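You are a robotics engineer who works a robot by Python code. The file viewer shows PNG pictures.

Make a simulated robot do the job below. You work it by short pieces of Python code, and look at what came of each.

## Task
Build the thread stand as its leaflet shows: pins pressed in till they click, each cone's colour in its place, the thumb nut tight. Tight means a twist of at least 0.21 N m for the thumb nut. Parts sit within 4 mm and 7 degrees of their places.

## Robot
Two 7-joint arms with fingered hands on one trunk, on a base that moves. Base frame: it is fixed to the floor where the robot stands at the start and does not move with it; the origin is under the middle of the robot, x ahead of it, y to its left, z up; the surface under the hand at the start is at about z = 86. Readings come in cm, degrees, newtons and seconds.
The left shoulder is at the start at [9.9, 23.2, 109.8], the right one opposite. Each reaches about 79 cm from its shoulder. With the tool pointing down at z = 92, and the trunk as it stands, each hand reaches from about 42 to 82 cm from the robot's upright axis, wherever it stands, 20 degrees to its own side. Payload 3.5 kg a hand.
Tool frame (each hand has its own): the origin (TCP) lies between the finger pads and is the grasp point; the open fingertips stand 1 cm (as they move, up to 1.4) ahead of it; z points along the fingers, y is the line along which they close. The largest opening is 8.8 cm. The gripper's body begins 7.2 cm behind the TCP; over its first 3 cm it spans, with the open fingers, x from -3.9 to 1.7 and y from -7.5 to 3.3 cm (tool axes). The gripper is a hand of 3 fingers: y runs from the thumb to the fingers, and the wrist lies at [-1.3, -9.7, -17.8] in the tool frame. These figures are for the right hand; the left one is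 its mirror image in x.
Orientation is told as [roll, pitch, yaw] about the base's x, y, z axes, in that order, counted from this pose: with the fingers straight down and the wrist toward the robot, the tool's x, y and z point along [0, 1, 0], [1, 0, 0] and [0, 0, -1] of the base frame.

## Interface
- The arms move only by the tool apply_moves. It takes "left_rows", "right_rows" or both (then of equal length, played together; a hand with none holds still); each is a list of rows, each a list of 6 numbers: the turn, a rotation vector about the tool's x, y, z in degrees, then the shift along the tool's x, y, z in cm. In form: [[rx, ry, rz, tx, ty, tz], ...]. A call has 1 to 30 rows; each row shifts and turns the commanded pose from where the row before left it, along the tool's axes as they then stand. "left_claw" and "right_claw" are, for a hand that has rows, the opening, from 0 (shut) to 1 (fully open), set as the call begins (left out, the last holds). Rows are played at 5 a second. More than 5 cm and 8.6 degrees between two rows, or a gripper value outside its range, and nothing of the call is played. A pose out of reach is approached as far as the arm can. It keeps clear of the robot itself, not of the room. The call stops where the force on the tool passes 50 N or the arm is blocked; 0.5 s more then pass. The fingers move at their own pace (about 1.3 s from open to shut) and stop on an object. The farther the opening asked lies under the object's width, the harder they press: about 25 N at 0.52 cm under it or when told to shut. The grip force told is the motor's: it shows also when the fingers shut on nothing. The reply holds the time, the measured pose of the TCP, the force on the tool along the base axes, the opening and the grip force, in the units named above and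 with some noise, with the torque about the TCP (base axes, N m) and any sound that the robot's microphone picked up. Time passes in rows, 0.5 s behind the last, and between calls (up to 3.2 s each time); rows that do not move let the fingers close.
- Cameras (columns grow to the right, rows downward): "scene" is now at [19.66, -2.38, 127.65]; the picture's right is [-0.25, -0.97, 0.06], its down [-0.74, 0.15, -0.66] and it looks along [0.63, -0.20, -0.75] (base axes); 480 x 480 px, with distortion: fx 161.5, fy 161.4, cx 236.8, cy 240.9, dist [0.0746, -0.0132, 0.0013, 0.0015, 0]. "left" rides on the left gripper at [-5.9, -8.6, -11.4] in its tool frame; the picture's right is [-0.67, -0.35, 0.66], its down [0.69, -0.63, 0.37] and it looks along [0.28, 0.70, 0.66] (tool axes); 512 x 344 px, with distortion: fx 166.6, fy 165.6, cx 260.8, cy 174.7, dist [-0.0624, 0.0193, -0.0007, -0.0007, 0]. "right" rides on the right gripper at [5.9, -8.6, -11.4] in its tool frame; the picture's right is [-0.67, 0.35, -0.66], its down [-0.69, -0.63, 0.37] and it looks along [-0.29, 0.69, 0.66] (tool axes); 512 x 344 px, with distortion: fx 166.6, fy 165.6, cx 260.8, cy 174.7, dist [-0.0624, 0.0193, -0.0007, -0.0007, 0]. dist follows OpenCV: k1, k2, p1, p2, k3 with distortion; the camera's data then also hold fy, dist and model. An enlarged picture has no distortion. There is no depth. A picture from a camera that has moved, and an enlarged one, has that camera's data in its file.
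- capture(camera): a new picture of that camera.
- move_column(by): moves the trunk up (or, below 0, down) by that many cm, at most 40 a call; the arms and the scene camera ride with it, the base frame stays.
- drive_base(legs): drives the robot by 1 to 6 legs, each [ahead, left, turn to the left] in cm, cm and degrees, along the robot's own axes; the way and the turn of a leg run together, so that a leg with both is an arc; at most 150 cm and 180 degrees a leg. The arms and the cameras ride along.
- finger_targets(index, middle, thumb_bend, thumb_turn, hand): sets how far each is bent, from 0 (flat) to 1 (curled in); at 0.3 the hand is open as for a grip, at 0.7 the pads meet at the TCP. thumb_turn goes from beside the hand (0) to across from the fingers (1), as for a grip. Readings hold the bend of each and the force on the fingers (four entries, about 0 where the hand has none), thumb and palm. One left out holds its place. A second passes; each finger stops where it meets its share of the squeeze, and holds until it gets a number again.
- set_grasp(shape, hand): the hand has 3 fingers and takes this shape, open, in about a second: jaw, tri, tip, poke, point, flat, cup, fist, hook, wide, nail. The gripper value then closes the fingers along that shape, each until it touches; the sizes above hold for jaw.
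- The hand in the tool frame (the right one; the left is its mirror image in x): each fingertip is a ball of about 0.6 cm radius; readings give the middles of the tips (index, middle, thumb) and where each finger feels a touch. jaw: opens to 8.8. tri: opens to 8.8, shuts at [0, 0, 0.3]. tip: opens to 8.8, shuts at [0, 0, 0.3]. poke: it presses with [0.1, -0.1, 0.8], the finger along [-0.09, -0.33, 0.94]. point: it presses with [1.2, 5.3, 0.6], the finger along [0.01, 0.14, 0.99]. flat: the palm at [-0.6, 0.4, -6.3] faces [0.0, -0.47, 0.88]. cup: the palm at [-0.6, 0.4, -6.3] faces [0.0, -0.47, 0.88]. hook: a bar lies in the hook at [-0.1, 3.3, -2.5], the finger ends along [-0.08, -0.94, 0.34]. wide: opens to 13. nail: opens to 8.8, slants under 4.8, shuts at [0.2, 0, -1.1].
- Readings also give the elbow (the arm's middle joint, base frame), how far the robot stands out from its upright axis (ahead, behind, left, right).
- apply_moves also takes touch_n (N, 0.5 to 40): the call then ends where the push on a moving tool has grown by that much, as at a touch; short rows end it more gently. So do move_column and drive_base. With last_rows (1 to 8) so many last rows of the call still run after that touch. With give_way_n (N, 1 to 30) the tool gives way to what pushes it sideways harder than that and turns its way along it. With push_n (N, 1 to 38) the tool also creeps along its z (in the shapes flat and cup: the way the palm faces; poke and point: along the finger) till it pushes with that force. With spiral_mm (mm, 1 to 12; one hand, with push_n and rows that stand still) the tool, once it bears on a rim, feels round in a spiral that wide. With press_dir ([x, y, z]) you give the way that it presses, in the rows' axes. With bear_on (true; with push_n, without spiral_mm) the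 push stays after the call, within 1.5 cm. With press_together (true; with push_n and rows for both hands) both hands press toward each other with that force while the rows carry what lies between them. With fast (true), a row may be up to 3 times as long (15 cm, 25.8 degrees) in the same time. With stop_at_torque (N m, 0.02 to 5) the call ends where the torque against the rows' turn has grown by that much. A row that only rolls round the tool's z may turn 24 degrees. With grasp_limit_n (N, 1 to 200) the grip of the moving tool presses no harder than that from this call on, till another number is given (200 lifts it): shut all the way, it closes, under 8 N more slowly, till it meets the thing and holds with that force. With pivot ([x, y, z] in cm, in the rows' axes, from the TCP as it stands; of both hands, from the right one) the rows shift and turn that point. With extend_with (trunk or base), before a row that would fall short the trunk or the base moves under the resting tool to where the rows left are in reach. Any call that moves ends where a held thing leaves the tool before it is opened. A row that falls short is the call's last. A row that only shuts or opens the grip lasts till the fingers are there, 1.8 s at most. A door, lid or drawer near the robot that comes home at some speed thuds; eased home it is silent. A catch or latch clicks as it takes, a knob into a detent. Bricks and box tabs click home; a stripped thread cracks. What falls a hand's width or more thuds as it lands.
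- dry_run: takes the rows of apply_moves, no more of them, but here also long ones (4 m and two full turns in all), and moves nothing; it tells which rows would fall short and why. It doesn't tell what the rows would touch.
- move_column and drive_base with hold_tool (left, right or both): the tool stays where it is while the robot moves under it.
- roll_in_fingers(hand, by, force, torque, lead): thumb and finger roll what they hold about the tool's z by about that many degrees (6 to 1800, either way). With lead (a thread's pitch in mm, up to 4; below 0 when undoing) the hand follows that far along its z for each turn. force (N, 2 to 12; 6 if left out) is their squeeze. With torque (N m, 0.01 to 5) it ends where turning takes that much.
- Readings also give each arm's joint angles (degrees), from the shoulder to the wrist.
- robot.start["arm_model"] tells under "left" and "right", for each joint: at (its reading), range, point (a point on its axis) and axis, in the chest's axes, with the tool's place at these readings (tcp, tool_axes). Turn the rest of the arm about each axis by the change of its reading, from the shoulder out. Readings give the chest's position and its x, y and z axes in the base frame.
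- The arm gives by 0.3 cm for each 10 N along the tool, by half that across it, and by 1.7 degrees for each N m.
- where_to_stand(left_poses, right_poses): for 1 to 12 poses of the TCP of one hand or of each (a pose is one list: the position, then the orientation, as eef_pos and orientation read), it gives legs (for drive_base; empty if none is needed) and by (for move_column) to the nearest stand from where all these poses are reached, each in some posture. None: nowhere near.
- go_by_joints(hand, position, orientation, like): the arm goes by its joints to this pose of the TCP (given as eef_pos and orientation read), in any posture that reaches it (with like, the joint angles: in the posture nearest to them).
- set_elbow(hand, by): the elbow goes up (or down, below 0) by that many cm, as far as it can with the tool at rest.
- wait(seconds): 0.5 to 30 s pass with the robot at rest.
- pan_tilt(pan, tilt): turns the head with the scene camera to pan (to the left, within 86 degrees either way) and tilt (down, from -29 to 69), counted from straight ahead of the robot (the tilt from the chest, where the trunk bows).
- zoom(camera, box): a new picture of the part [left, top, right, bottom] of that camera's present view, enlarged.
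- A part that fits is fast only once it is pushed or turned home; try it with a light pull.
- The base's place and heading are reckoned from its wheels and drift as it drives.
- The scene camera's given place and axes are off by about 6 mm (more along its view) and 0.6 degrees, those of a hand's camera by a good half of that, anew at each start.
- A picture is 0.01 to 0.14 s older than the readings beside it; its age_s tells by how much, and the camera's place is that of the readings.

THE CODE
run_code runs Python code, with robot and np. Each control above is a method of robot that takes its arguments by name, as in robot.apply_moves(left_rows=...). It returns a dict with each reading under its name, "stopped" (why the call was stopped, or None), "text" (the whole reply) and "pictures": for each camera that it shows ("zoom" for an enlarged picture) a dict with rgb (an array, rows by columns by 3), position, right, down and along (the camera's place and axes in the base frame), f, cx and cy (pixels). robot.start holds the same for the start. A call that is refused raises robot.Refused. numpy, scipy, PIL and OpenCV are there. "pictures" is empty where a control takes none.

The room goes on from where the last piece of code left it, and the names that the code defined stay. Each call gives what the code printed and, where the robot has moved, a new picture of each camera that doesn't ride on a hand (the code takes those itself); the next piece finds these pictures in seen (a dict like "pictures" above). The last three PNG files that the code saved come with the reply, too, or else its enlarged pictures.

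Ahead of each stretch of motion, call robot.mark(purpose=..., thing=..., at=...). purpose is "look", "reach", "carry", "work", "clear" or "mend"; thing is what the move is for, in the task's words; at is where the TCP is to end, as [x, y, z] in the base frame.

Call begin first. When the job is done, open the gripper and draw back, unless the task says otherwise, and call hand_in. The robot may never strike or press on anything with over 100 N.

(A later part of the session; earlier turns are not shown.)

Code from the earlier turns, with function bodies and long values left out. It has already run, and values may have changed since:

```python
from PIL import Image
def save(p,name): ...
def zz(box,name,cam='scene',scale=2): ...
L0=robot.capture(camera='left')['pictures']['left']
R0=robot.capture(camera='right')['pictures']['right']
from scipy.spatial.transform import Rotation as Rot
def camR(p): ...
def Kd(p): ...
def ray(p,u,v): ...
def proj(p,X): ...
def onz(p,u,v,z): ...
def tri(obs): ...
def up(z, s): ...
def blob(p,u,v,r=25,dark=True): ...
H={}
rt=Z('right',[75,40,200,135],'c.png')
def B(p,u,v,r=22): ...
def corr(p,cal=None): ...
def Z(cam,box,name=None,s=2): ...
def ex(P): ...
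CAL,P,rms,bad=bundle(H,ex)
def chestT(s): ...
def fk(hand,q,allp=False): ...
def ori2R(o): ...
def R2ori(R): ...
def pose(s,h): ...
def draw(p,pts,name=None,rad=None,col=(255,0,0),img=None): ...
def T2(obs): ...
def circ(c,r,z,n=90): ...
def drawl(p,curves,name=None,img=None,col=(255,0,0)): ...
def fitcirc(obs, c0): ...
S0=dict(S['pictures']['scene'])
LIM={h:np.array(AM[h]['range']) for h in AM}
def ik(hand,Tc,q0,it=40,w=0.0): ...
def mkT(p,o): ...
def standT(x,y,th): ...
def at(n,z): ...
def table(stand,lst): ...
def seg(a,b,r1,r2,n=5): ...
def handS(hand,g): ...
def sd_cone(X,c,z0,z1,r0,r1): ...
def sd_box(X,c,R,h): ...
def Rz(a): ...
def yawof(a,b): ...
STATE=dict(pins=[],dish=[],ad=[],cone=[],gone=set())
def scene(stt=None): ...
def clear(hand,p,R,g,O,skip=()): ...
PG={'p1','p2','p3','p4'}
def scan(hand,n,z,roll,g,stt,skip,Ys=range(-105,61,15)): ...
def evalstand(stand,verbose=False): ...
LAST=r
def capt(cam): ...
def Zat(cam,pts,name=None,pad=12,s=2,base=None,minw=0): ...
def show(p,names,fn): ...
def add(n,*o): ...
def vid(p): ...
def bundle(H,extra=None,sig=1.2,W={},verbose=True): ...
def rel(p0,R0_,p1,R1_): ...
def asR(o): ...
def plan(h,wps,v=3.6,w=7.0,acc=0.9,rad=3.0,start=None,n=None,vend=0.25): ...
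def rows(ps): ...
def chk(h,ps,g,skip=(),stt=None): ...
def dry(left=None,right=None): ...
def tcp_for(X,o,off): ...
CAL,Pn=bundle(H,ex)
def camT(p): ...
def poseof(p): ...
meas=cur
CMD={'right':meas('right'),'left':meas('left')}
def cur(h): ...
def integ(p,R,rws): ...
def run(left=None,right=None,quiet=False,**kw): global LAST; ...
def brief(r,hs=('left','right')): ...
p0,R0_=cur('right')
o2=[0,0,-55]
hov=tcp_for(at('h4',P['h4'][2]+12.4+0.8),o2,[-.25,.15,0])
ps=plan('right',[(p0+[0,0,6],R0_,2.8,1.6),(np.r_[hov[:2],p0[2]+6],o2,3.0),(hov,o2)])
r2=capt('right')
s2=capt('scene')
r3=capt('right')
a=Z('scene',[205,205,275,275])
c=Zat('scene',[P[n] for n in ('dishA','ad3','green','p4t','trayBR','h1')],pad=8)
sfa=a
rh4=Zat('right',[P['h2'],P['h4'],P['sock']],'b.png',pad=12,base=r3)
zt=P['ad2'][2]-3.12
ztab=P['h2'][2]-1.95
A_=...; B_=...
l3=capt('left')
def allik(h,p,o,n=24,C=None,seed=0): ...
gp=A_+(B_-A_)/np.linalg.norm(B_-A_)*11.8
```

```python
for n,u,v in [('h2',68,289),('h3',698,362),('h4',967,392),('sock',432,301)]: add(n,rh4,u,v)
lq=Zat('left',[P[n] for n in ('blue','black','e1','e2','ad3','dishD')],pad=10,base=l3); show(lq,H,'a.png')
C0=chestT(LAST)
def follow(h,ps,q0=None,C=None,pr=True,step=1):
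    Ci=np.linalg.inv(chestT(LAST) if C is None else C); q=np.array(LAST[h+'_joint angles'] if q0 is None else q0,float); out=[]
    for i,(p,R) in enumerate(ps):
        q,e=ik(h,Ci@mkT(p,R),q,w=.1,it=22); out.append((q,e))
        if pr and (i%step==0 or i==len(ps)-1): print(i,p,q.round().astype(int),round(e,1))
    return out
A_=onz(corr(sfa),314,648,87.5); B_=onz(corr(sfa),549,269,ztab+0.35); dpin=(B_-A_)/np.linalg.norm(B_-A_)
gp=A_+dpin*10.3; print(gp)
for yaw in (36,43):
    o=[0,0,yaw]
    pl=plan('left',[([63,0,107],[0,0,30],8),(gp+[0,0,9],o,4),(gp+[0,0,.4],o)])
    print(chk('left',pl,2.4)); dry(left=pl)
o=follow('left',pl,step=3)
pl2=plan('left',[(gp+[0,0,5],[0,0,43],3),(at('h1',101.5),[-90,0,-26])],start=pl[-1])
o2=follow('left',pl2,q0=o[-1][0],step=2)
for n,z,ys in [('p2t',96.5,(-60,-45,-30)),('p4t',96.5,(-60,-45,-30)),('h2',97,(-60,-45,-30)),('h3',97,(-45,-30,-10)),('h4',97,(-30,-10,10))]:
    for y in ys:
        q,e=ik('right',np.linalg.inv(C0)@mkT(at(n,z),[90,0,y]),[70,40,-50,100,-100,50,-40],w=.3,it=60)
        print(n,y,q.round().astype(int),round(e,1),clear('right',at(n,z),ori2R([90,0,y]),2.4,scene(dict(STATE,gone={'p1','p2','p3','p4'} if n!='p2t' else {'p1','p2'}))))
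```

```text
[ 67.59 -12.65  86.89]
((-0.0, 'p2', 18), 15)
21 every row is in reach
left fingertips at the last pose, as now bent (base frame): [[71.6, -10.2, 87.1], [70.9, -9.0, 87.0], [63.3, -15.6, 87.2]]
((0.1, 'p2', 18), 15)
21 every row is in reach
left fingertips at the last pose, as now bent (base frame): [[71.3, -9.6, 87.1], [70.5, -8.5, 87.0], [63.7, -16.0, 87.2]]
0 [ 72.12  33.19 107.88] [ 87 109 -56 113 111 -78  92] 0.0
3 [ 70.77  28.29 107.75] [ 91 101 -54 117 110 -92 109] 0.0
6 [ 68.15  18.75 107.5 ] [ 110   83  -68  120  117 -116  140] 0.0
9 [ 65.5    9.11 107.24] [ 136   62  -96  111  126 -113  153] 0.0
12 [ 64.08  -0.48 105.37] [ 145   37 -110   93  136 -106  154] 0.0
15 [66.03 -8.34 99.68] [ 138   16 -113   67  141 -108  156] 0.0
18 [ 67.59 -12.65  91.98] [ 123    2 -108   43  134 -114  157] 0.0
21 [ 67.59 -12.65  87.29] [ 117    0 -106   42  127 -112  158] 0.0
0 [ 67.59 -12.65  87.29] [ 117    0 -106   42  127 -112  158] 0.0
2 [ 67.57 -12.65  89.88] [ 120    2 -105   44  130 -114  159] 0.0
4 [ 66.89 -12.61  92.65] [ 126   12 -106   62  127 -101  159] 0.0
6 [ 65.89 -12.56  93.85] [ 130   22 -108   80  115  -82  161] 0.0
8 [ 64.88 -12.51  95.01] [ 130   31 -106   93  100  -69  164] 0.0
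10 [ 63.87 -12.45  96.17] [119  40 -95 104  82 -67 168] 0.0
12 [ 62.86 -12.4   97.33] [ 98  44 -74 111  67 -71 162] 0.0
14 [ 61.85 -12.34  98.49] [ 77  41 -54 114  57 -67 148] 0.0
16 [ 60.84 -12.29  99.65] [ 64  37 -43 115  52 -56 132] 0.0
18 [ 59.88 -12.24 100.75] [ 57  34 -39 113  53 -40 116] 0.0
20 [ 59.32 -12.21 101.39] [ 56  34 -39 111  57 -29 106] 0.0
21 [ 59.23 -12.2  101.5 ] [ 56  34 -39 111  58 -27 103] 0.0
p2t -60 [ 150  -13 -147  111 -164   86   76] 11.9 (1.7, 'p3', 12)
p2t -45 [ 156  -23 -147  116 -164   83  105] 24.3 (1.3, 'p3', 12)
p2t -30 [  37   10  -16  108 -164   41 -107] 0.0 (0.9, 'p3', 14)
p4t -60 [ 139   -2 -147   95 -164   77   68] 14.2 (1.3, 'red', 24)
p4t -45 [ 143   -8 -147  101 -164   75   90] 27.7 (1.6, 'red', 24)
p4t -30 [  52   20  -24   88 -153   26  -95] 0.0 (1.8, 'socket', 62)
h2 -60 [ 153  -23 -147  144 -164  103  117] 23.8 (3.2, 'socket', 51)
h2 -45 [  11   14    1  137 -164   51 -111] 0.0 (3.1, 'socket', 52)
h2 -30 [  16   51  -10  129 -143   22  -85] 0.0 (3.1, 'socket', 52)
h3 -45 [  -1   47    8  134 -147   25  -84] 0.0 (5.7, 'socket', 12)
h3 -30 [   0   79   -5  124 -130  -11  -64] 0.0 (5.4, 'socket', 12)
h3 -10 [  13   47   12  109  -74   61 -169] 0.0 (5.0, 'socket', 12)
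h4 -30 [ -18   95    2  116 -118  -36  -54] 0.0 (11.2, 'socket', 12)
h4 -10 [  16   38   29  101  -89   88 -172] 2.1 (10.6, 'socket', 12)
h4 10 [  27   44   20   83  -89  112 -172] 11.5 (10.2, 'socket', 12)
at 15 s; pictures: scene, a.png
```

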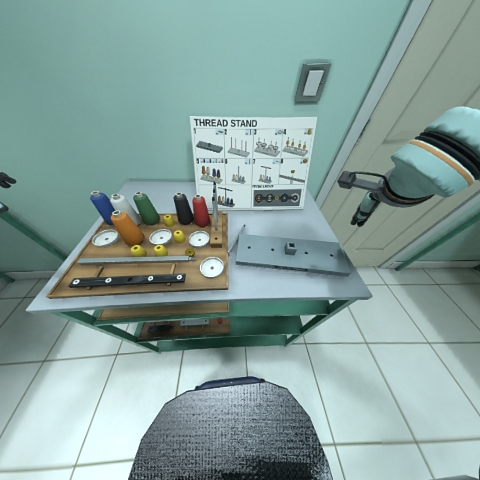

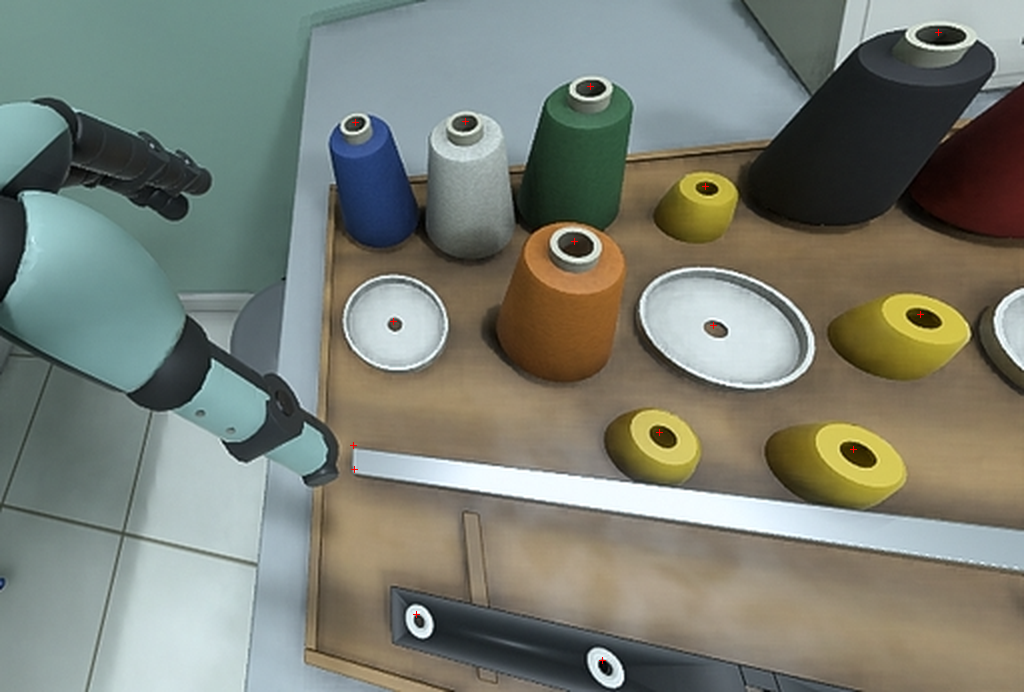

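```python
for n,u,v in [('blue',356,125),('white',465,124),('green',591,89),('orange',575,244),('black',941,36),('e1',419,621),('e2',605,667),('mendB',353,449),('mendF',354,473)]: add(n,lq,u,v)
for n,u,v,rr in [('dishD',395,324,16),('dishC',715,329,22),('ad1',708,188,17),('ad2',924,318,26),('ad3',858,454,28),('ad4',663,436,22)]: add(n,B(lq,u,v,rr))
Pold=dict(P); CAL,Pn=bundle(H,ex); P.update(Pn)
for k in ('p2t','p4t','h1','h4','sock','blue','dishA','red'): print(k,P[k],P[k]-Pold[k])
P['leafBL']=onz(corr(rt),808,392,86.3)
for n,o in [('leafTL',[(S0,190.5,105.5),(L0,253.5,21),(R0,252,33)]),('leafTR',[(S0,303.5,115.5)]+[(R0,320,145)])]: P[n]=T2(o)[0]
def tryp(h,n,z,ys,gone,seed,pins=[]):
    for y in ys:
        o=[90 if h=='right' else -90,0,y]
        q,e=ik(h,np.linalg.inv(C0)@mkT(at(n,z),o),seed,w=.3,it=60)
        print(h[0],n,z,y,q.round().astype(int),round(e,1),clear(h,at(n,z),ori2R(o),2.2,scene(dict(STATE,gone=gone,pins=pins))))
sd=[70,25,-45,90,60,-50,100]
tryp('left','p2t',98,(30,45,60,75),{'p1','p2'},sd)
tryp('left','p3t',99,(45,60,75,90),{'p1','p2','p3'},sd)
tryp('left','p4t',99.3,(60,75,90,105),PG,sd)
tryp('left','h4',97,(-26,0,20,40),PG,sd)
tryp('left','h3',97,(-26,0,20,40),PG,sd,['h4'])
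tryp('left','h1',97,(-26,0,20,40,60),PG,sd,['h2'])
tryp('right','p2t',96.5,(-75,-60,-45,-30),{'p1','p2'},sd)
tryp('right','p4t',96.5,(-75,-60,-45,-30),PG,sd)
for n in ('h2','h3','h4'): tryp('right',n,97,(-45,-30,-10,10),PG,sd)
```

```text
rms 0.52 stand [ 0.1  -0.01  0.08] bad [('cBR', 'scene', 3, array([-3. ,  0.8])), ('mshF', 'scene', 0, array([-2.3, -0.9]))] 
cal [[ 0.25 -0.18 -0.21 -0.52  0.   -0.14]
 [ 0.26 -0.18 -0.17 -0.08 -0.41  0.07]
 [-0.09  0.01 -0.33  0.12 -0.1  -0.07]] 
sd [[0.1  0.12 0.16 0.1  0.09 0.08]
 [0.11 0.1  0.16 0.1  0.09 0.09]
 [0.13 0.07 0.13 0.09 0.09 0.08]] [0.08 0.06 0.16] 
views [0.02 0.02 0.03 0.04 0.04 0.01]
p2t [ 69.18  -4.69 101.82] [-0.09 -0.09  0.02]
p4t [ 76.84  -7.09 101.79] [-0.08 -0.08  0.02]
h1 [ 59.16 -12.32  88.25] [-0.07 -0.12  0.02]
h4 [ 48.5  -34.31  88.24] [-0.02 -0.13  0.02]
sock [ 53.8  -23.32  91.19] [-0.02 -0.13  0.  ]
blue [86.09 26.69 98.34] [-0.18 -0.07  0.01]
dishA [56.46  0.3  87.23] [-0.1  -0.12  0.03]
red [76.04 -1.33 98.32] [-0.09 -0.08  0.01]
l p2t 98 30 [ 32  -2 -21 116 -15 -57 132] 0.0 (1.8, 'p3', 12)
l p2t 98 45 [ 33  -9 -25 111 -37 -67 147] 0.0 (2.2, 'p3', 12)
l p2t 98 60 [ 37 -15 -27 101 -51 -81 162] 0.0 (2.7, 'p3', 12)
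l p2t 98 75 [ 42 -23 -23  88 -64 -93 172] 2.5 (3.0, 'p3', 24)
l p3t 99 45 [ 40  -9 -20 103 -35 -65 147] 0.0 (-0.2, 'red', 18)
l p3t 99 60 [ 44 -15 -22  94 -50 -79 163] 0.0 (0.5, 'red', 16)
l p3t 99 75 [ 50 -23 -15  80 -64 -90 172] 3.3 (1.0, 'red', 14)
l p3t 99 90 [  62  -23   -1   62  -70 -107  172] 17.2 (1.5, 'red', 12)
l p4t 99.3 60 [ 51 -15 -16  85 -51 -75 165] 0.0 (-0.7, 'red', 20)
l p4t 99.3 75 [ 59 -23  -6  69 -67 -86 172] 5.1 (-0.1, 'red', 18)
l p4t 99.3 90 [  74  -23   11   49  -73 -104  172] 18.6 (0.4, 'red', 17)
l p4t 99.3 105 [  97  -23   49   17  -81 -127  172] 29.4 (1.1, 'red', 16)
l h4 97 -26 [ 61  -9 -46  78  19 -25 113] 0.0 (2.6, 'socket', 55)
l h4 97 0 [ 51 -22 -47  79 -29 -48 152] 0.0 (4.2, 'socket', 52)
l h4 97 20 [ 54 -23 -51  69 -41 -74 172] 12.4 (5.1, 'socket', 23)
l h4 97 40 [ 56 -23 -44  57 -48 -97 172] 35.6 (6.7, 'socket', 22)
l h3 97 -26 [ 56   2 -44  91  32 -29 106] 0.0 (3.1, 'socket', 52)
l h3 97 0 [ 42 -14 -44  95 -18 -48 138] 0.0 (3.1, 'socket', 52)
l h3 97 20 [ 42 -23 -49  87 -41 -67 162] 0.0 (3.5, 'socket', 22)
l h3 97 40 [ 45 -23 -48  72 -51 -90 172] 18.0 (3.7, 'socket', 20)
l h1 97 -26 [ 50  31 -40 108  62 -23  91] 0.0 (3.1, 'bar', 62)
l h1 97 0 [ 33   7 -31 118  12 -48 118] 0.0 (4.3, 'dishA', 58)
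l h1 97 20 [ 27  -6 -37 118 -21 -58 135] 0.0 (4.8, 'pin@h2', 24)
l h1 97 40 [ 28 -15 -43 108 -47 -74 156] 0.0 (4.4, 'pin@h2', 25)
l h1 97 60 [ 33 -23 -43  93 -60 -95 172] 3.7 (3.7, 'pin@h2', 27)
r p2t 96.5 -75 [ 33 -12 -28 104 -43 -66 152] 0.0 (2.1, 'p3', 12)
r p2t 96.5 -60 [ 32  -6 -24 110 -23 -54 135] 0.0 (1.7, 'p3', 12)
r p2t 96.5 -45 [ 34   5 -22 112   3 -47 121] 0.0 (1.4, 'p3', 12)
r p2t 96.5 -30 [ 40  20 -24 108  29 -36 111] 0.0 (1.0, 'p3', 14)
r p4t 96.5 -75 [ 45 -13 -17  88 -45 -56 153] 0.0 (0.9, 'red', 27)
r p4t 96.5 -60 [ 44  -6 -15  93 -22 -45 133] 0.0 (1.4, 'red', 25)
r p4t 96.5 -45 [ 46   6 -17  93   7 -37 117] 0.0 (1.7, 'red', 24)
r p4t 96.5 -30 [ 52  22 -26  88  38 -25 102] 0.0 (1.8, 'socket', 62)
r h2 97 -45 [ 12  33  -7 137  27 -43 121] 0.0 (3.1, 'socket', 52)
r h2 97 -30 [ 16  53 -10 129  47 -21 108] 0.0 (3.1, 'socket', 52)
r h2 97 -10 [ 22  51  -7 115 123 -38  45] 0.0 (3.1, 'socket', 53)
r h2 97 10 [ 33  41  -3  98 143 -75  46] 0.0 (3.8, 'socket', 55)
r h3 97 -45 [ -2  51   7 134  38 -22 117] 0.0 (5.7, 'socket', 12)
r h3 97 -30 [  1  83  -8 124  58  15  97] 0.0 (5.4, 'socket', 12)
r h3 97 -10 [ 13  48  12 108 139 -60  43] 0.0 (5.1, 'socket', 12)
r h3 97 10 [ 28  42  12  92 154 -95  52] 0.0 (4.8, 'socket', 12)
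r h4 97 -45 [-16  66  15 127  46   0 110] 0.0 (10.9, 'socket', 24)
r h4 97 -30 [-15 105  -8 116  54  48  95] 0.0 (11.2, 'socket', 12)
r h4 97 -10 [ 11  46  23 100 148 -77  46] 0.0 (10.7, 'socket', 12)
r h4 97 10 [  27   45   20   83  164 -111   57] 0.0 (10.2, 'socket', 12)
at 15 s; pictures: none, as the robot has not moved
```

```python
ztab=P['h2'][2]-1.95
A_=onz(corr(sfa),314,648,87.5); B_=onz(corr(sfa),549,269,ztab+0.35); dpin=(B_-A_)/np.linalg.norm(B_-A_)
gp=A_+dpin*10.3; o=[0,0,43]; print(gp,yawof(A_,B_))
pl=plan('left',[([62.5,2,107.5],[0,0,30],8),(gp+[-1.2,-.6,15],o,5),(gp+[0,0,8],o,3),(gp+[0,0,4],o)])
pr=plan('right',[([47,-33,114],[0,0,-20])])
print(chk('left',pl,2.4)); dry(left=pl,right=pr)
robot.mark(purpose='mend',thing='fallen pin',at=list(gp))
r=run(left=rows(pl)+[[0]*6]*2,right=pr,left_claw=0.27,right_claw=0.27)
l4=capt('left'); r4=capt('right'); s4=capt('scene')
lf=Zat('left',[A_,B_,P['h1'],gp+[0,0,4]],pad=12,base=l4); show(lf,H,'a.png')
rf=Zat('right',[A_,B_,P['h1'],gp+[0,0,6]],pad=10,base=r4); show(rf,H,'b.png')
sf=Zat('scene',[A_,B_,P['h1'],gp+[0,0,8]],pad=10,base=s4); show(sf,H,'c.png')
```

```text
[ 67.56 -12.75  86.89] -43.510042533659984
((2.7, 'p2', 14), 15)
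22 every row is in reach
left fingertips at the last pose, as now bent (base frame): [[71.3, -9.8, 90.7], [70.4, -8.7, 90.6], [63.7, -16.1, 90.8]]
right fingertips at the last pose, as now bent (base frame): [[46.6, -32.2, 114.2], [46.8, -33.7, 114.0], [47.7, -33.1, 114.5]]
L [ 66.16 -12.18 101.5 ] [ 0.2 -0.4 41.9] F [-0.2, -0.3, 1.1] M [0.01, -0.01, 0.02] gap 2.3 gf 0.0 ff [0.1, 0.0, 0.0, 0.0] q [ 129    9  -95   49  139 -132  166]
   tips [[-0.5, 1.76, 0.31], [0.9, 1.77, 0.29], [0.06, -1.72, 0.21]] touch None
R [ 47.07 -32.92 114.11] [ -0.1   0.4 -20.1] F [-0.7, 0.0, 0.3] M [0.01, 0.01, 0.0] gap 1.47 gf 0.0 ff [0.0, 0.0, 0.1, 0.0] q [ 135  103  -84  121 -116  104 -161]
   tips [[0.44, -0.45, -0.43], [-0.91, 1.75, 0.35], [-0.1, 0.48, -0.48]] touch None
   t 19.7 chest z 108.28 stopped: None ["left hand out of reach, approached as far as the arm can: row 17 (row 17: the arm would meet the robot's body; short by 0.9 cm and 1.0 degrees)"]
   cam pose [ 66.12 -12.21 101.34] [ 0.27 -0.43 42.11] minus cmd [-1.44  0.54 10.45] [ 0.49 -0.13 -0.89]
   cam pose [ 46.96 -32.82 114.12] [ -0.04   0.47 -20.19] minus cmd [-0.04  0.18  0.12] [ 0.13  0.45 -0.19]
at 21 s; pictures: scene, a.png, b.png, c.png
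```

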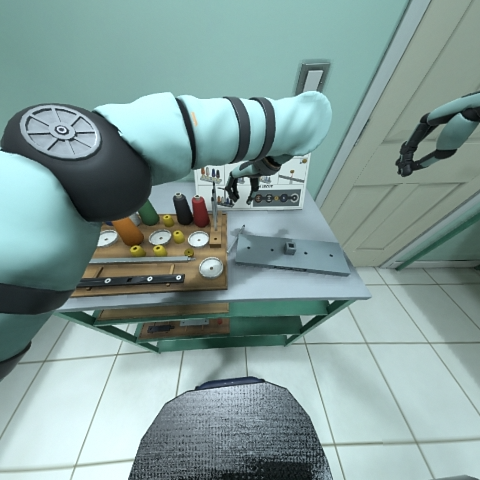

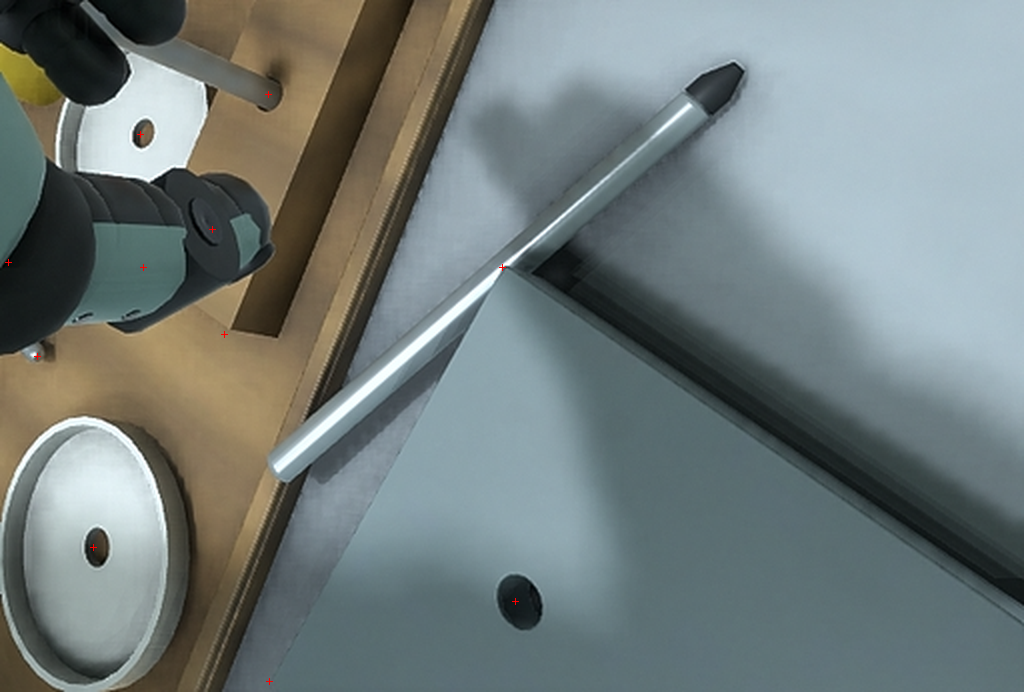

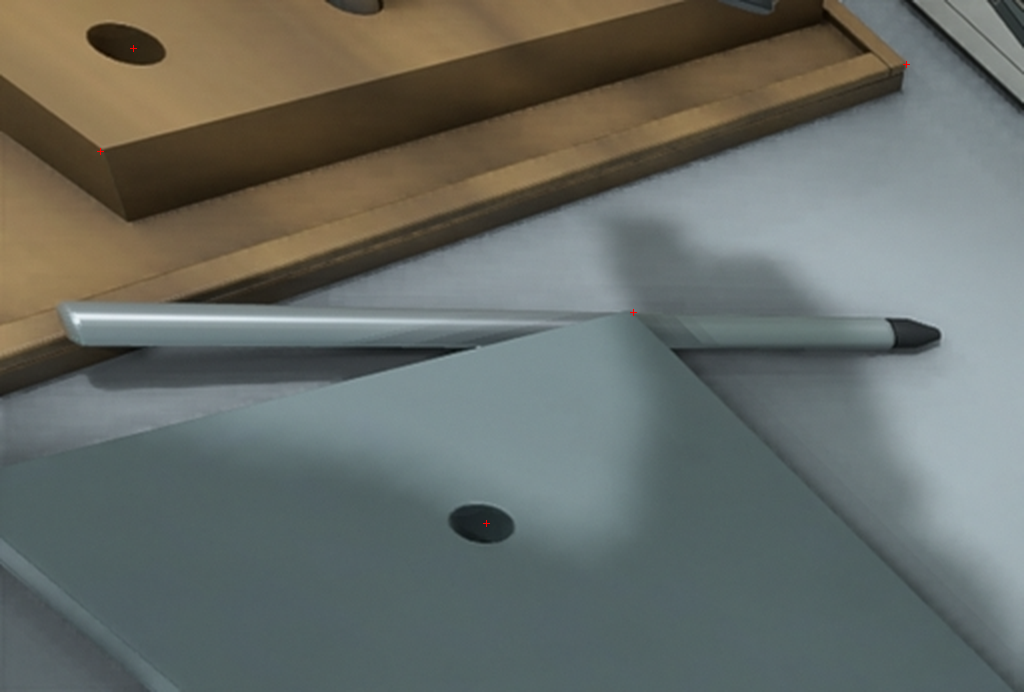

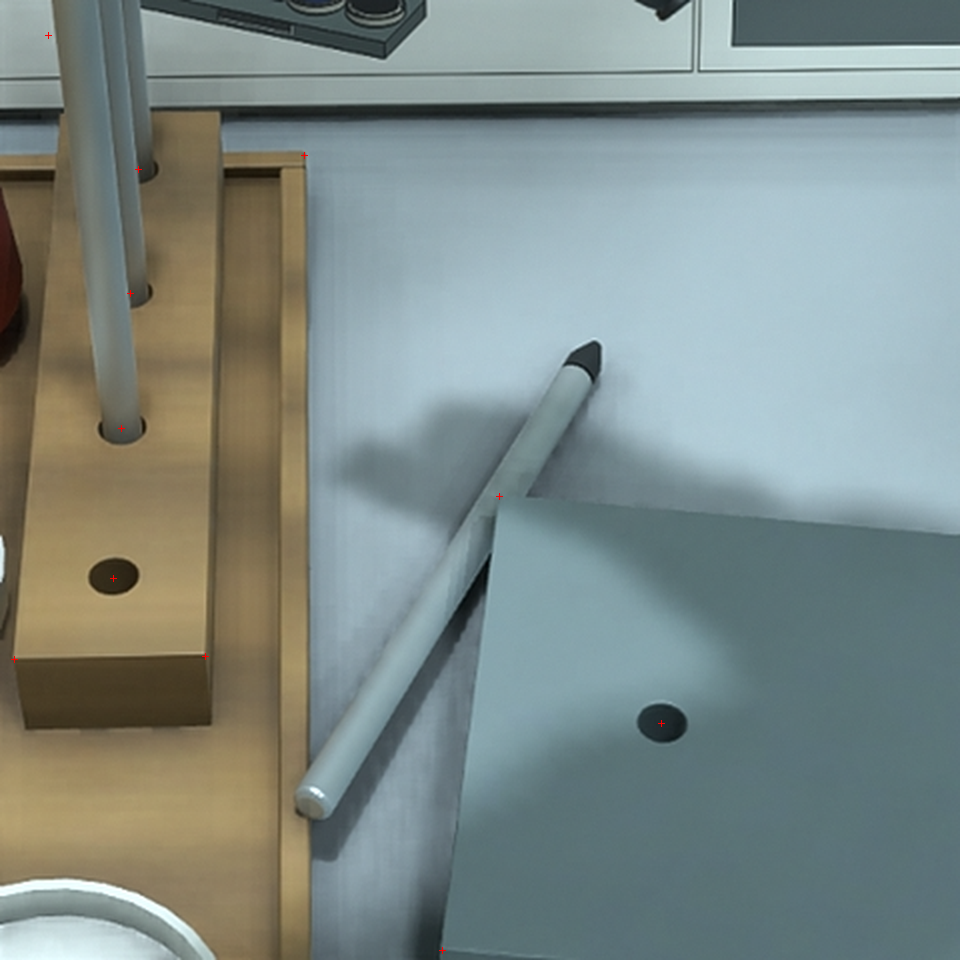

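```python
A_,e1_=T2([(lf,276,472),(rf,69,323),(sf,312,803)]); B_,e2_=T2([(lf,741,67),(rf,941,336),(sf,597,344)])
Cc,e3_=T2([(lf,697,102),(rf,892,334),(sf,581,370)])
print(A_,e1_,B_,e2_,Cc,e3_,np.linalg.norm(A_-B_),yawof(A_,B_))
dpin=(B_-A_)/np.linalg.norm(B_-A_); gp=A_+dpin*10.3; print(gp)
for h in CMD: CMD[h]=meas(h)
print(CMD['left'][0],R2ori(CMD['left'][1]))
pr_,Rr_=CMD['right']
a=Zat('right',[pr_+Rr_@np.array(x) for x in ([0,3,0],[0,-3,0],[0,0,-5])],'a.png',pad=25)
b=Zat('scene',[pr_+Rr_@np.array(x) for x in ([0,3,0],[0,-3,0],[0,0,-8])],'b.png',pad=14)
for yaw in (42,38,34,30):
    o=[0,0,yaw]; pl=plan('left',[(gp+[0,0,8],o,3),(gp+[0,0,.3],o)]); print(yaw); dry(left=pl)
```

```text
[59.93 -5.68 87.66] [0.07, 0.05, 0.03] [ 70.92 -15.85  86.28] [0.04, 0.07, 0.05] [ 69.98 -15.05  86.58] [0.05, 0.09, 0.05] 15.033415175757616 -42.78108350456045
[ 67.46 -12.64  86.71]
[ 66.1  -12.23 101.33] [ 0.31 -0.44 42.1 ]
42
8 every row is in reach
left fingertips at the last pose, as now bent (base frame): [[69.0, -11.8, 86.9], [68.1, -10.8, 86.9], [66.0, -13.8, 86.9]]
38
8 every row is in reach
left fingertips at the last pose, as now bent (base frame): [[69.1, -11.9, 86.9], [68.2, -10.8, 86.9], [65.9, -13.7, 86.9]]
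34
8 every row is in reach
left fingertips at the last pose, as now bent (base frame): [[69.1, -12.1, 86.9], [68.4, -10.9, 86.9], [65.9, -13.6, 86.9]]
30
8 every row is in reach
left fingertips at the last pose, as now bent (base frame): [[69.2, -12.2, 86.9], [68.5, -11.0, 86.9], [65.8, -13.5, 86.9]]
at 24 s; pictures: scene, a.png, b.png
```

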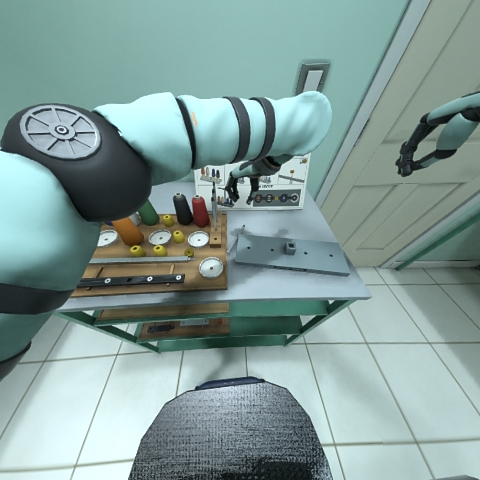

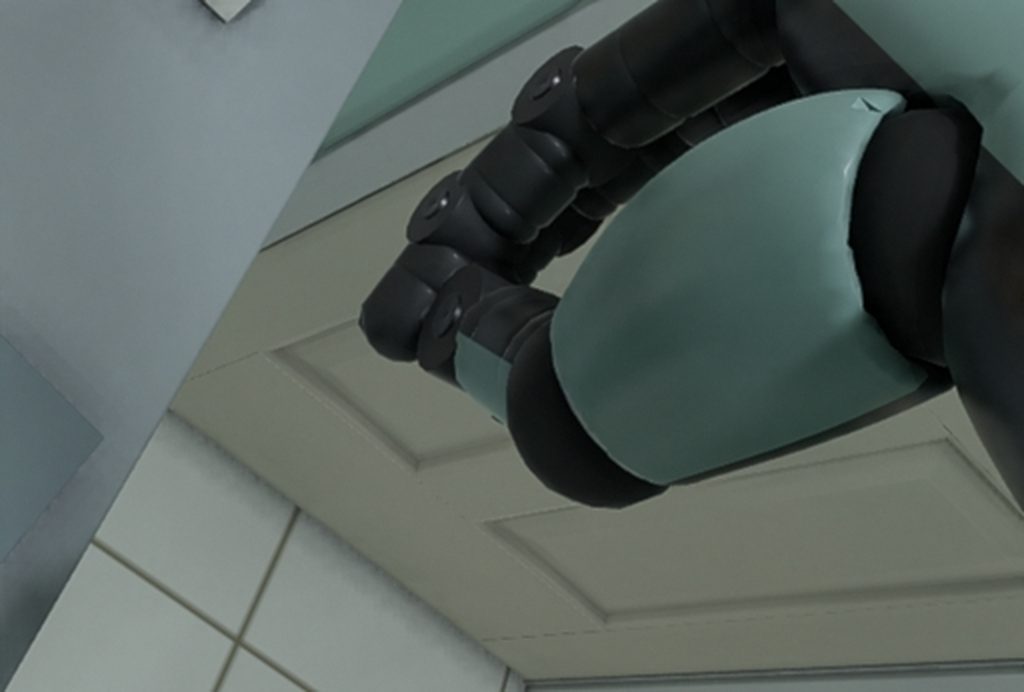

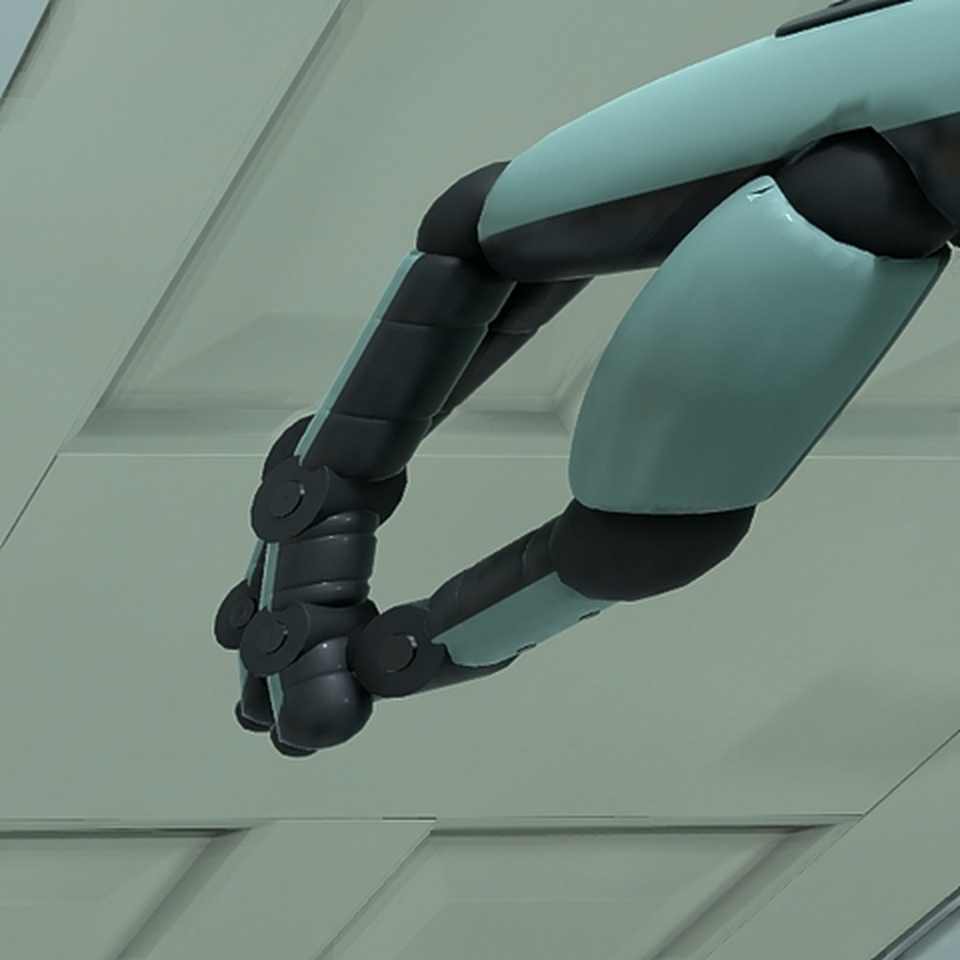

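```python
def run(left=None,right=None,**kw):
    global LAST
    a={}
    if left is not None: a['left_rows']=rows(left) if isinstance(left[0],tuple) else [list(x) for x in left]
    if right is not None: a['right_rows']=rows(right) if isinstance(right[0],tuple) else [list(x) for x in right]
    n=max(len(x) for x in a.values())
    for k in a: a[k]=a[k]+[[0]*6]*(n-len(a[k]))
    r=robot.apply_moves(**a,**kw); LAST=r; hs=[k[:-5] for k in a]; brief(r,hs)
    r['short']='out of reach' in r['text']
    for h in hs:
        m=meas(h); c=integ(*CMD[h],a[h+'_rows'])
        off=np.linalg.norm(m[0]-c[0])
        CMD[h]=m if (r['stopped'] or r['short'] or off>0.8 or 'push_n' in kw or 'give_way_n' in kw) else c
        print('   cam pose',m[0],R2ori(m[1]),'minus cmd',m[0]-c[0],np.degrees(Rot.from_matrix(m[1]@c[1].T).as_rotvec()))
    return r
def sh(h,d,n=1,R=None):
    R=CMD[h][1] if R is None else R
    return [[0,0,0]+[float(x) for x in R.T@np.array(d,float)/n]]*n
Z0=[[0]*6]
o=[0,0,44]; g=np.r_[gp[:2],87.9]
pl=plan('left',[(g+[0,0,7],o,3),(g,o)],v=3.0)
robot.mark(purpose='mend',thing='fallen pin',at=list(g))
r=run(left=rows(pl)+Z0,right=Z0,right_claw=0.9)
l4=capt('left')
lf=Zat('left',[gp+dpin*4,gp-dpin*4,gp+[0,0,3]],'a.png',pad=14,base=l4)
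rf=Zat('right',[gp+dpin*4,gp-dpin*4,gp+[0,0,3]],'b.png',pad=10)
sf=Zat('scene',[gp+dpin*4,gp-dpin*4,gp+[0,0,3]],'c.png',pad=10)
```

```text
L [ 67.4  -12.74  88.06] [-0.3 -0.1 44. ] F [-0.1, 0.0, 0.5] M [0.01, 0.0, -0.01] gap 2.3 gf 0.1 ff [0.0, 0.0, 0.0, 0.1] q [ 116    2  -98   46  124 -118  164]
   tips [[-0.5, 1.76, 0.31], [0.9, 1.77, 0.29], [0.06, -1.72, 0.21]] touch None
R [ 47.06 -32.95 114.11] [ -0.2   0.2 -20.2] F [-0.2, 0.0, -0.9] M [-0.01, -0.01, -0.01] gap 7.91 gf 0.0 ff [0.0, 0.1, 0.0, 0.1] q [ 135  103  -84  121 -116  104 -161]
   tips [[0.57, 4.53, 0.25], [-0.87, 4.5, 0.32], [-0.03, -4.62, 0.31]] touch None
   t 26.2 chest z 108.27 stopped: None []
   cam pose [ 67.48 -12.72  87.93] [-0.35 -0.07 44.09] minus cmd [ 0.02 -0.08  0.03] [-0.2  -0.3   0.09]
   cam pose [ 46.95 -32.83 114.13] [ -0.03   0.47 -20.2 ] minus cmd [-0.01 -0.    0.  ] [-0. -0. -0.]
at 26 s; pictures: scene, a.png, b.png, c.png
```

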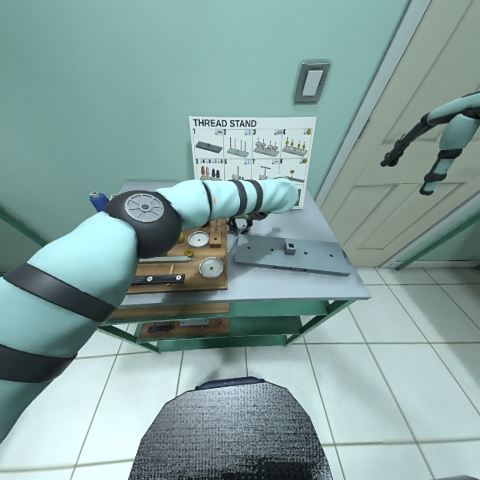

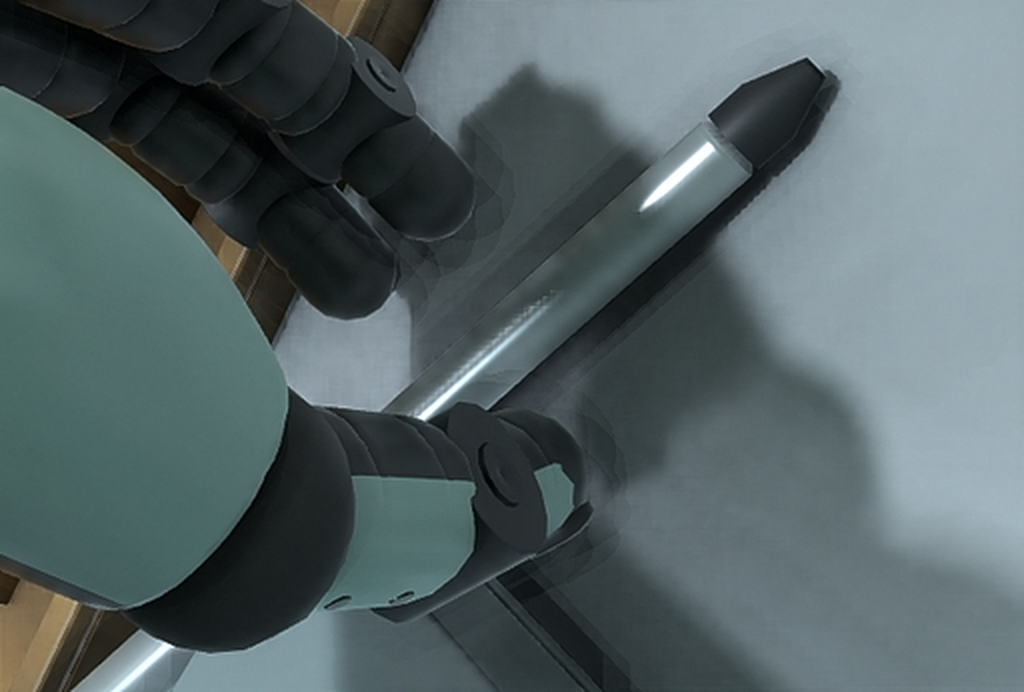

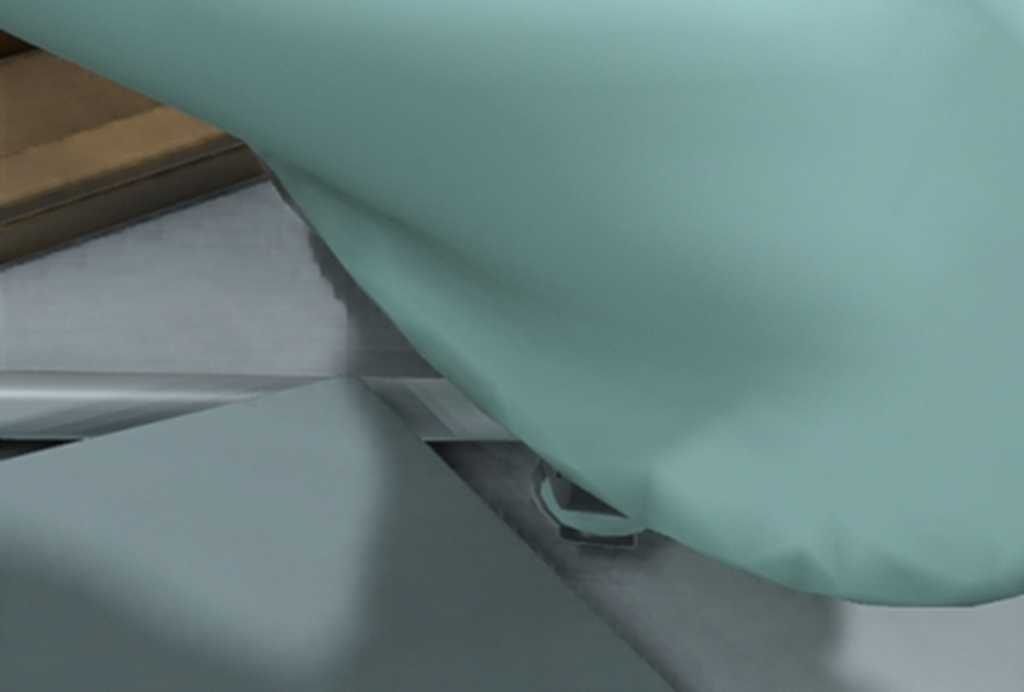

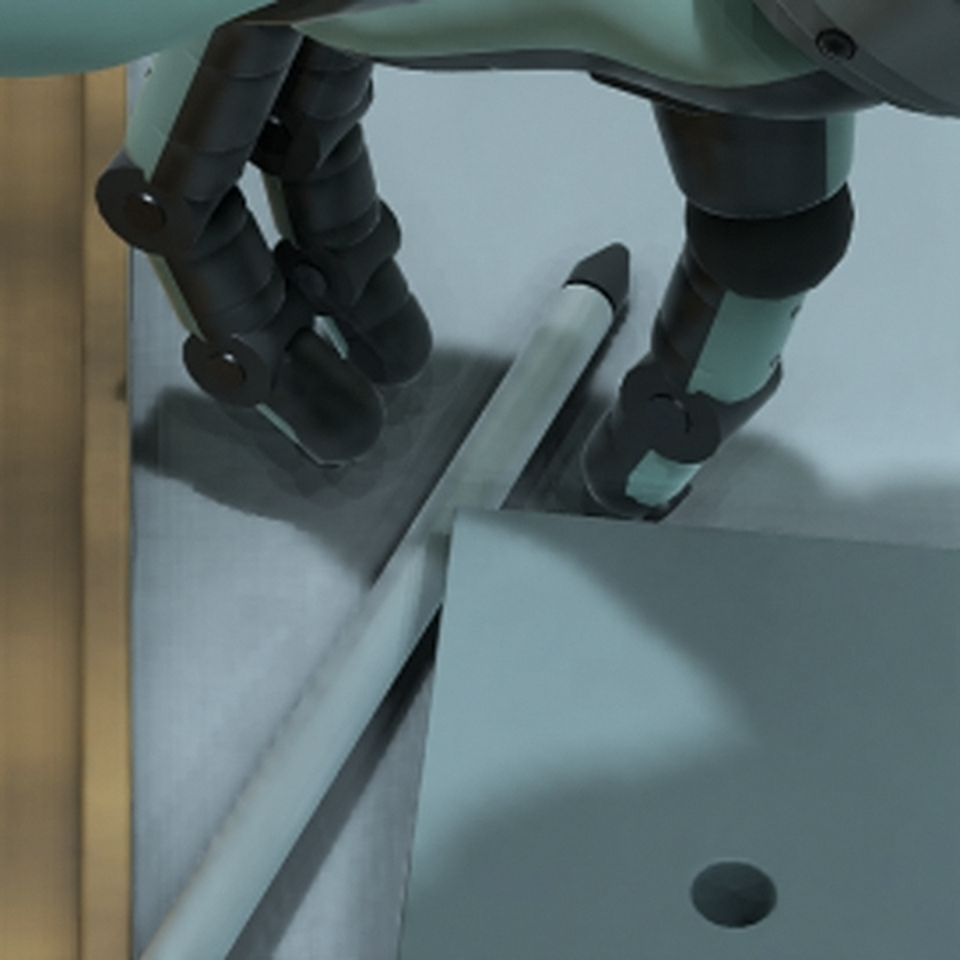

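```python
r=run(left=sh('left',[0,0,-0.3],1)+sh('left',[0,0,-0.9],9)+sh('left',[0,0,0.12]),touch_n=2.0,last_rows=1)
print(r['text'].split('\n')[0:1], r['left_force'], r['left_finger forces'])
```

```text
L [ 67.36 -12.64  87.15] [-0.3 -0.1 44. ] F [-0.1, -0.7, 0.5] M [0.01, -0.02, 0.0] gap 2.31 gf 0.0 ff [0.0, 0.1, 0.1, 0.0] q [ 115    2  -99   46  123 -117  164]
   tips [[-0.5, 1.76, 0.31], [0.9, 1.77, 0.29], [0.06, -1.72, 0.21]] touch None
   t 29.3 chest z 108.27 stopped: None ['a touch in row 10; it went on from row 11']
   cam pose [ 67.52 -12.64  86.87] [-0.32  0.07 44.04] minus cmd [0.05 0.01 0.05] [-0.28 -0.17  0.04]
['clock: 29.3'] [-0.1, -0.7, 0.5] [0.0, 0.1, 0.0, 0.1, 0.1, 0.0]
at 29 s; pictures: scene
```

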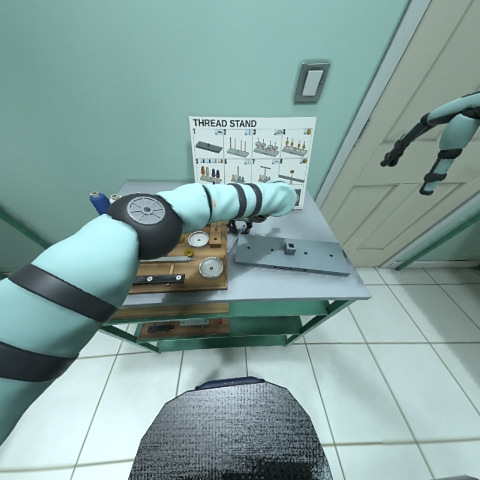

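```python
CMD['left']=meas('left')
r=run(left=Z0,left_claw=0,grasp_limit_n=8)
lf=Zat('left',[gp+dpin*4,gp-dpin*4,gp+[0,0,3]],'a.png',pad=14)
sf=Zat('scene',[gp+dpin*4,gp-dpin*10,gp+[0,0,3]],'c.png',pad=10)
```

```text
L [ 67.38 -12.63  87.16] [-0.3 -0.1 44. ] F [0.14, -0.06, 0.2] M [-0.05, -0.01, -0.02] gap 0.37 gf 8.2 ff [3.9, 3.1, 6.1, 0.0] q [ 115    2  -99   46  123 -117  164]
   tips [[-0.48, 0.9, 0.33], [0.99, 0.79, 0.34], [-0.01, -0.7, 0.14]] touch [[-0.48, 0.51, 0.41], [0.93, 0.4, 0.37], [0.06, -0.27, 0.25]]
   t 30.8 chest z 108.28 stopped: None []
   cam pose [ 67.53 -12.63  86.89] [-0.32  0.06 44.03] minus cmd [0.01 0.01 0.02] [ 0.   -0.01 -0.01]
at 31 s; pictures: scene, a.png, c.png
```

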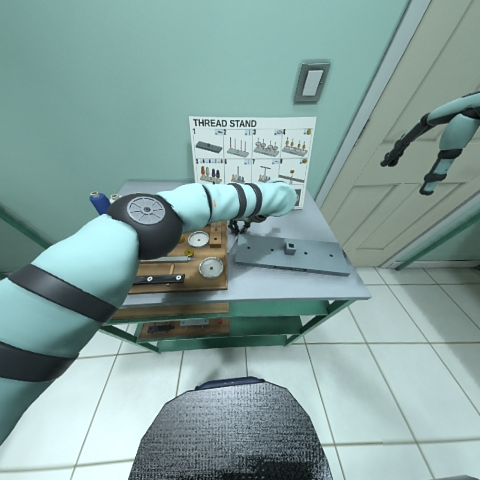

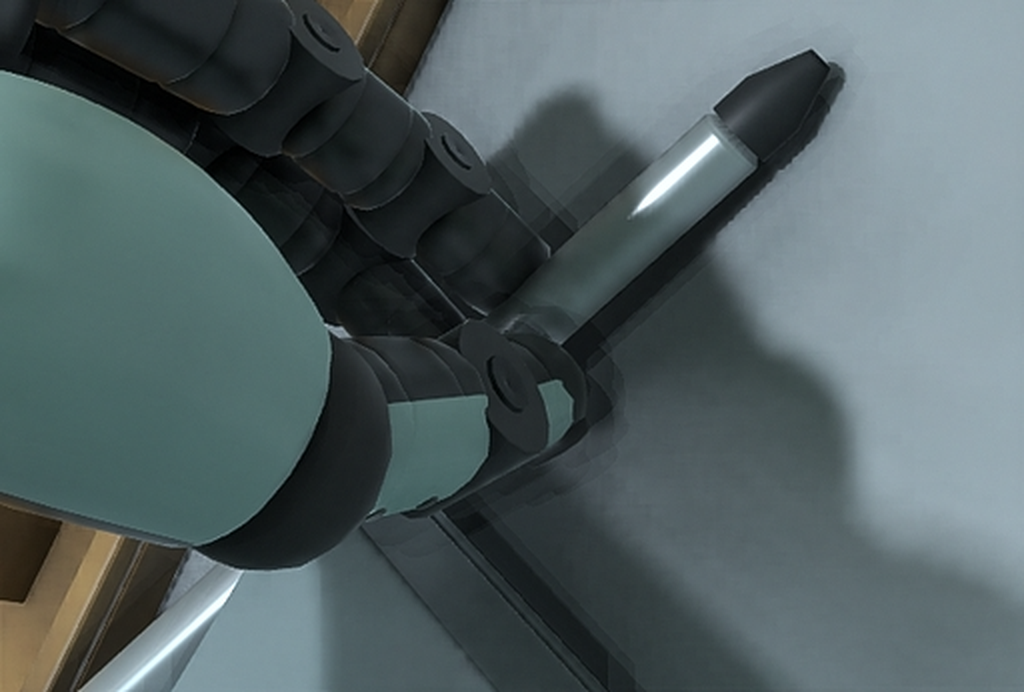

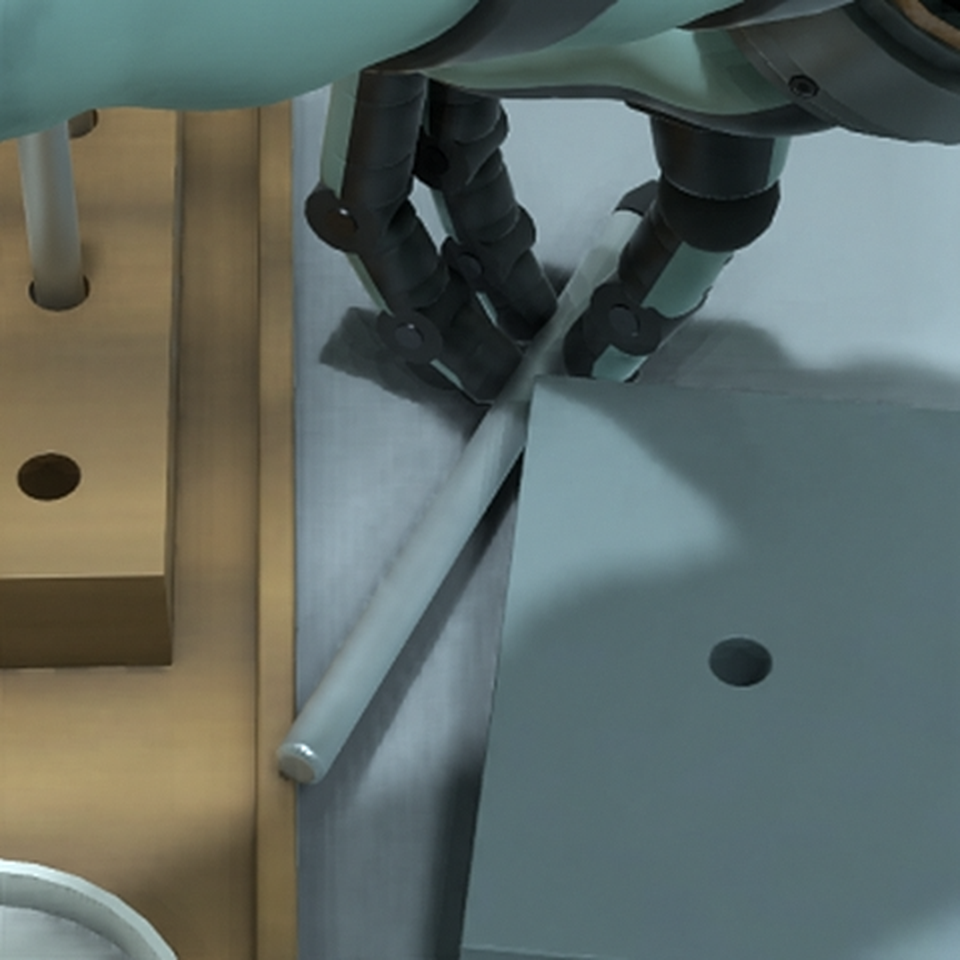

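```python
p0,R0_=cur('left')
robot.mark(purpose='mend',thing='fallen pin',at=list(p0+[0,0,3]))
r=run(left=rows(plan('left',[(p0+[0,0,3],R0_)],v=0.8,acc=0.3))+Z0)
lf=Zat('left',[gp+dpin*5+[0,0,3],gp-dpin*11+[0,0,3],gp+[0,0,6]],'a.png',pad=14)
sf=Zat('scene',[gp+dpin*4+[0,0,3],gp-dpin*11,gp+[0,0,6]],'c.png',pad=10)
```

```text
L [ 67.43 -12.63  90.09] [-0.4 -0.1 44. ] F [-0.2, 0.3, -0.6] M [0.02, -0.01, -0.01] gap 0.37 gf 7.7 ff [4.0, 2.2, 6.2, 0.0] q [ 118    4  -98   47  126 -120  165]
   tips [[-0.36, 0.73, 0.27], [0.99, 0.68, 0.21], [-0.01, -0.7, 0.14]] touch [[-0.48, 0.45, 0.38], [0.95, 0.32, 0.41], [-0.02, -0.35, 0.29]]
   t 32.4 chest z 108.27 stopped: None []
   cam pose [ 67.38 -12.53  89.98] [-0.44 -0.02 44.09] minus cmd [-0.14  0.11  0.11] [-0.03 -0.14  0.06]
at 32 s; pictures: scene, a.png, c.png
```

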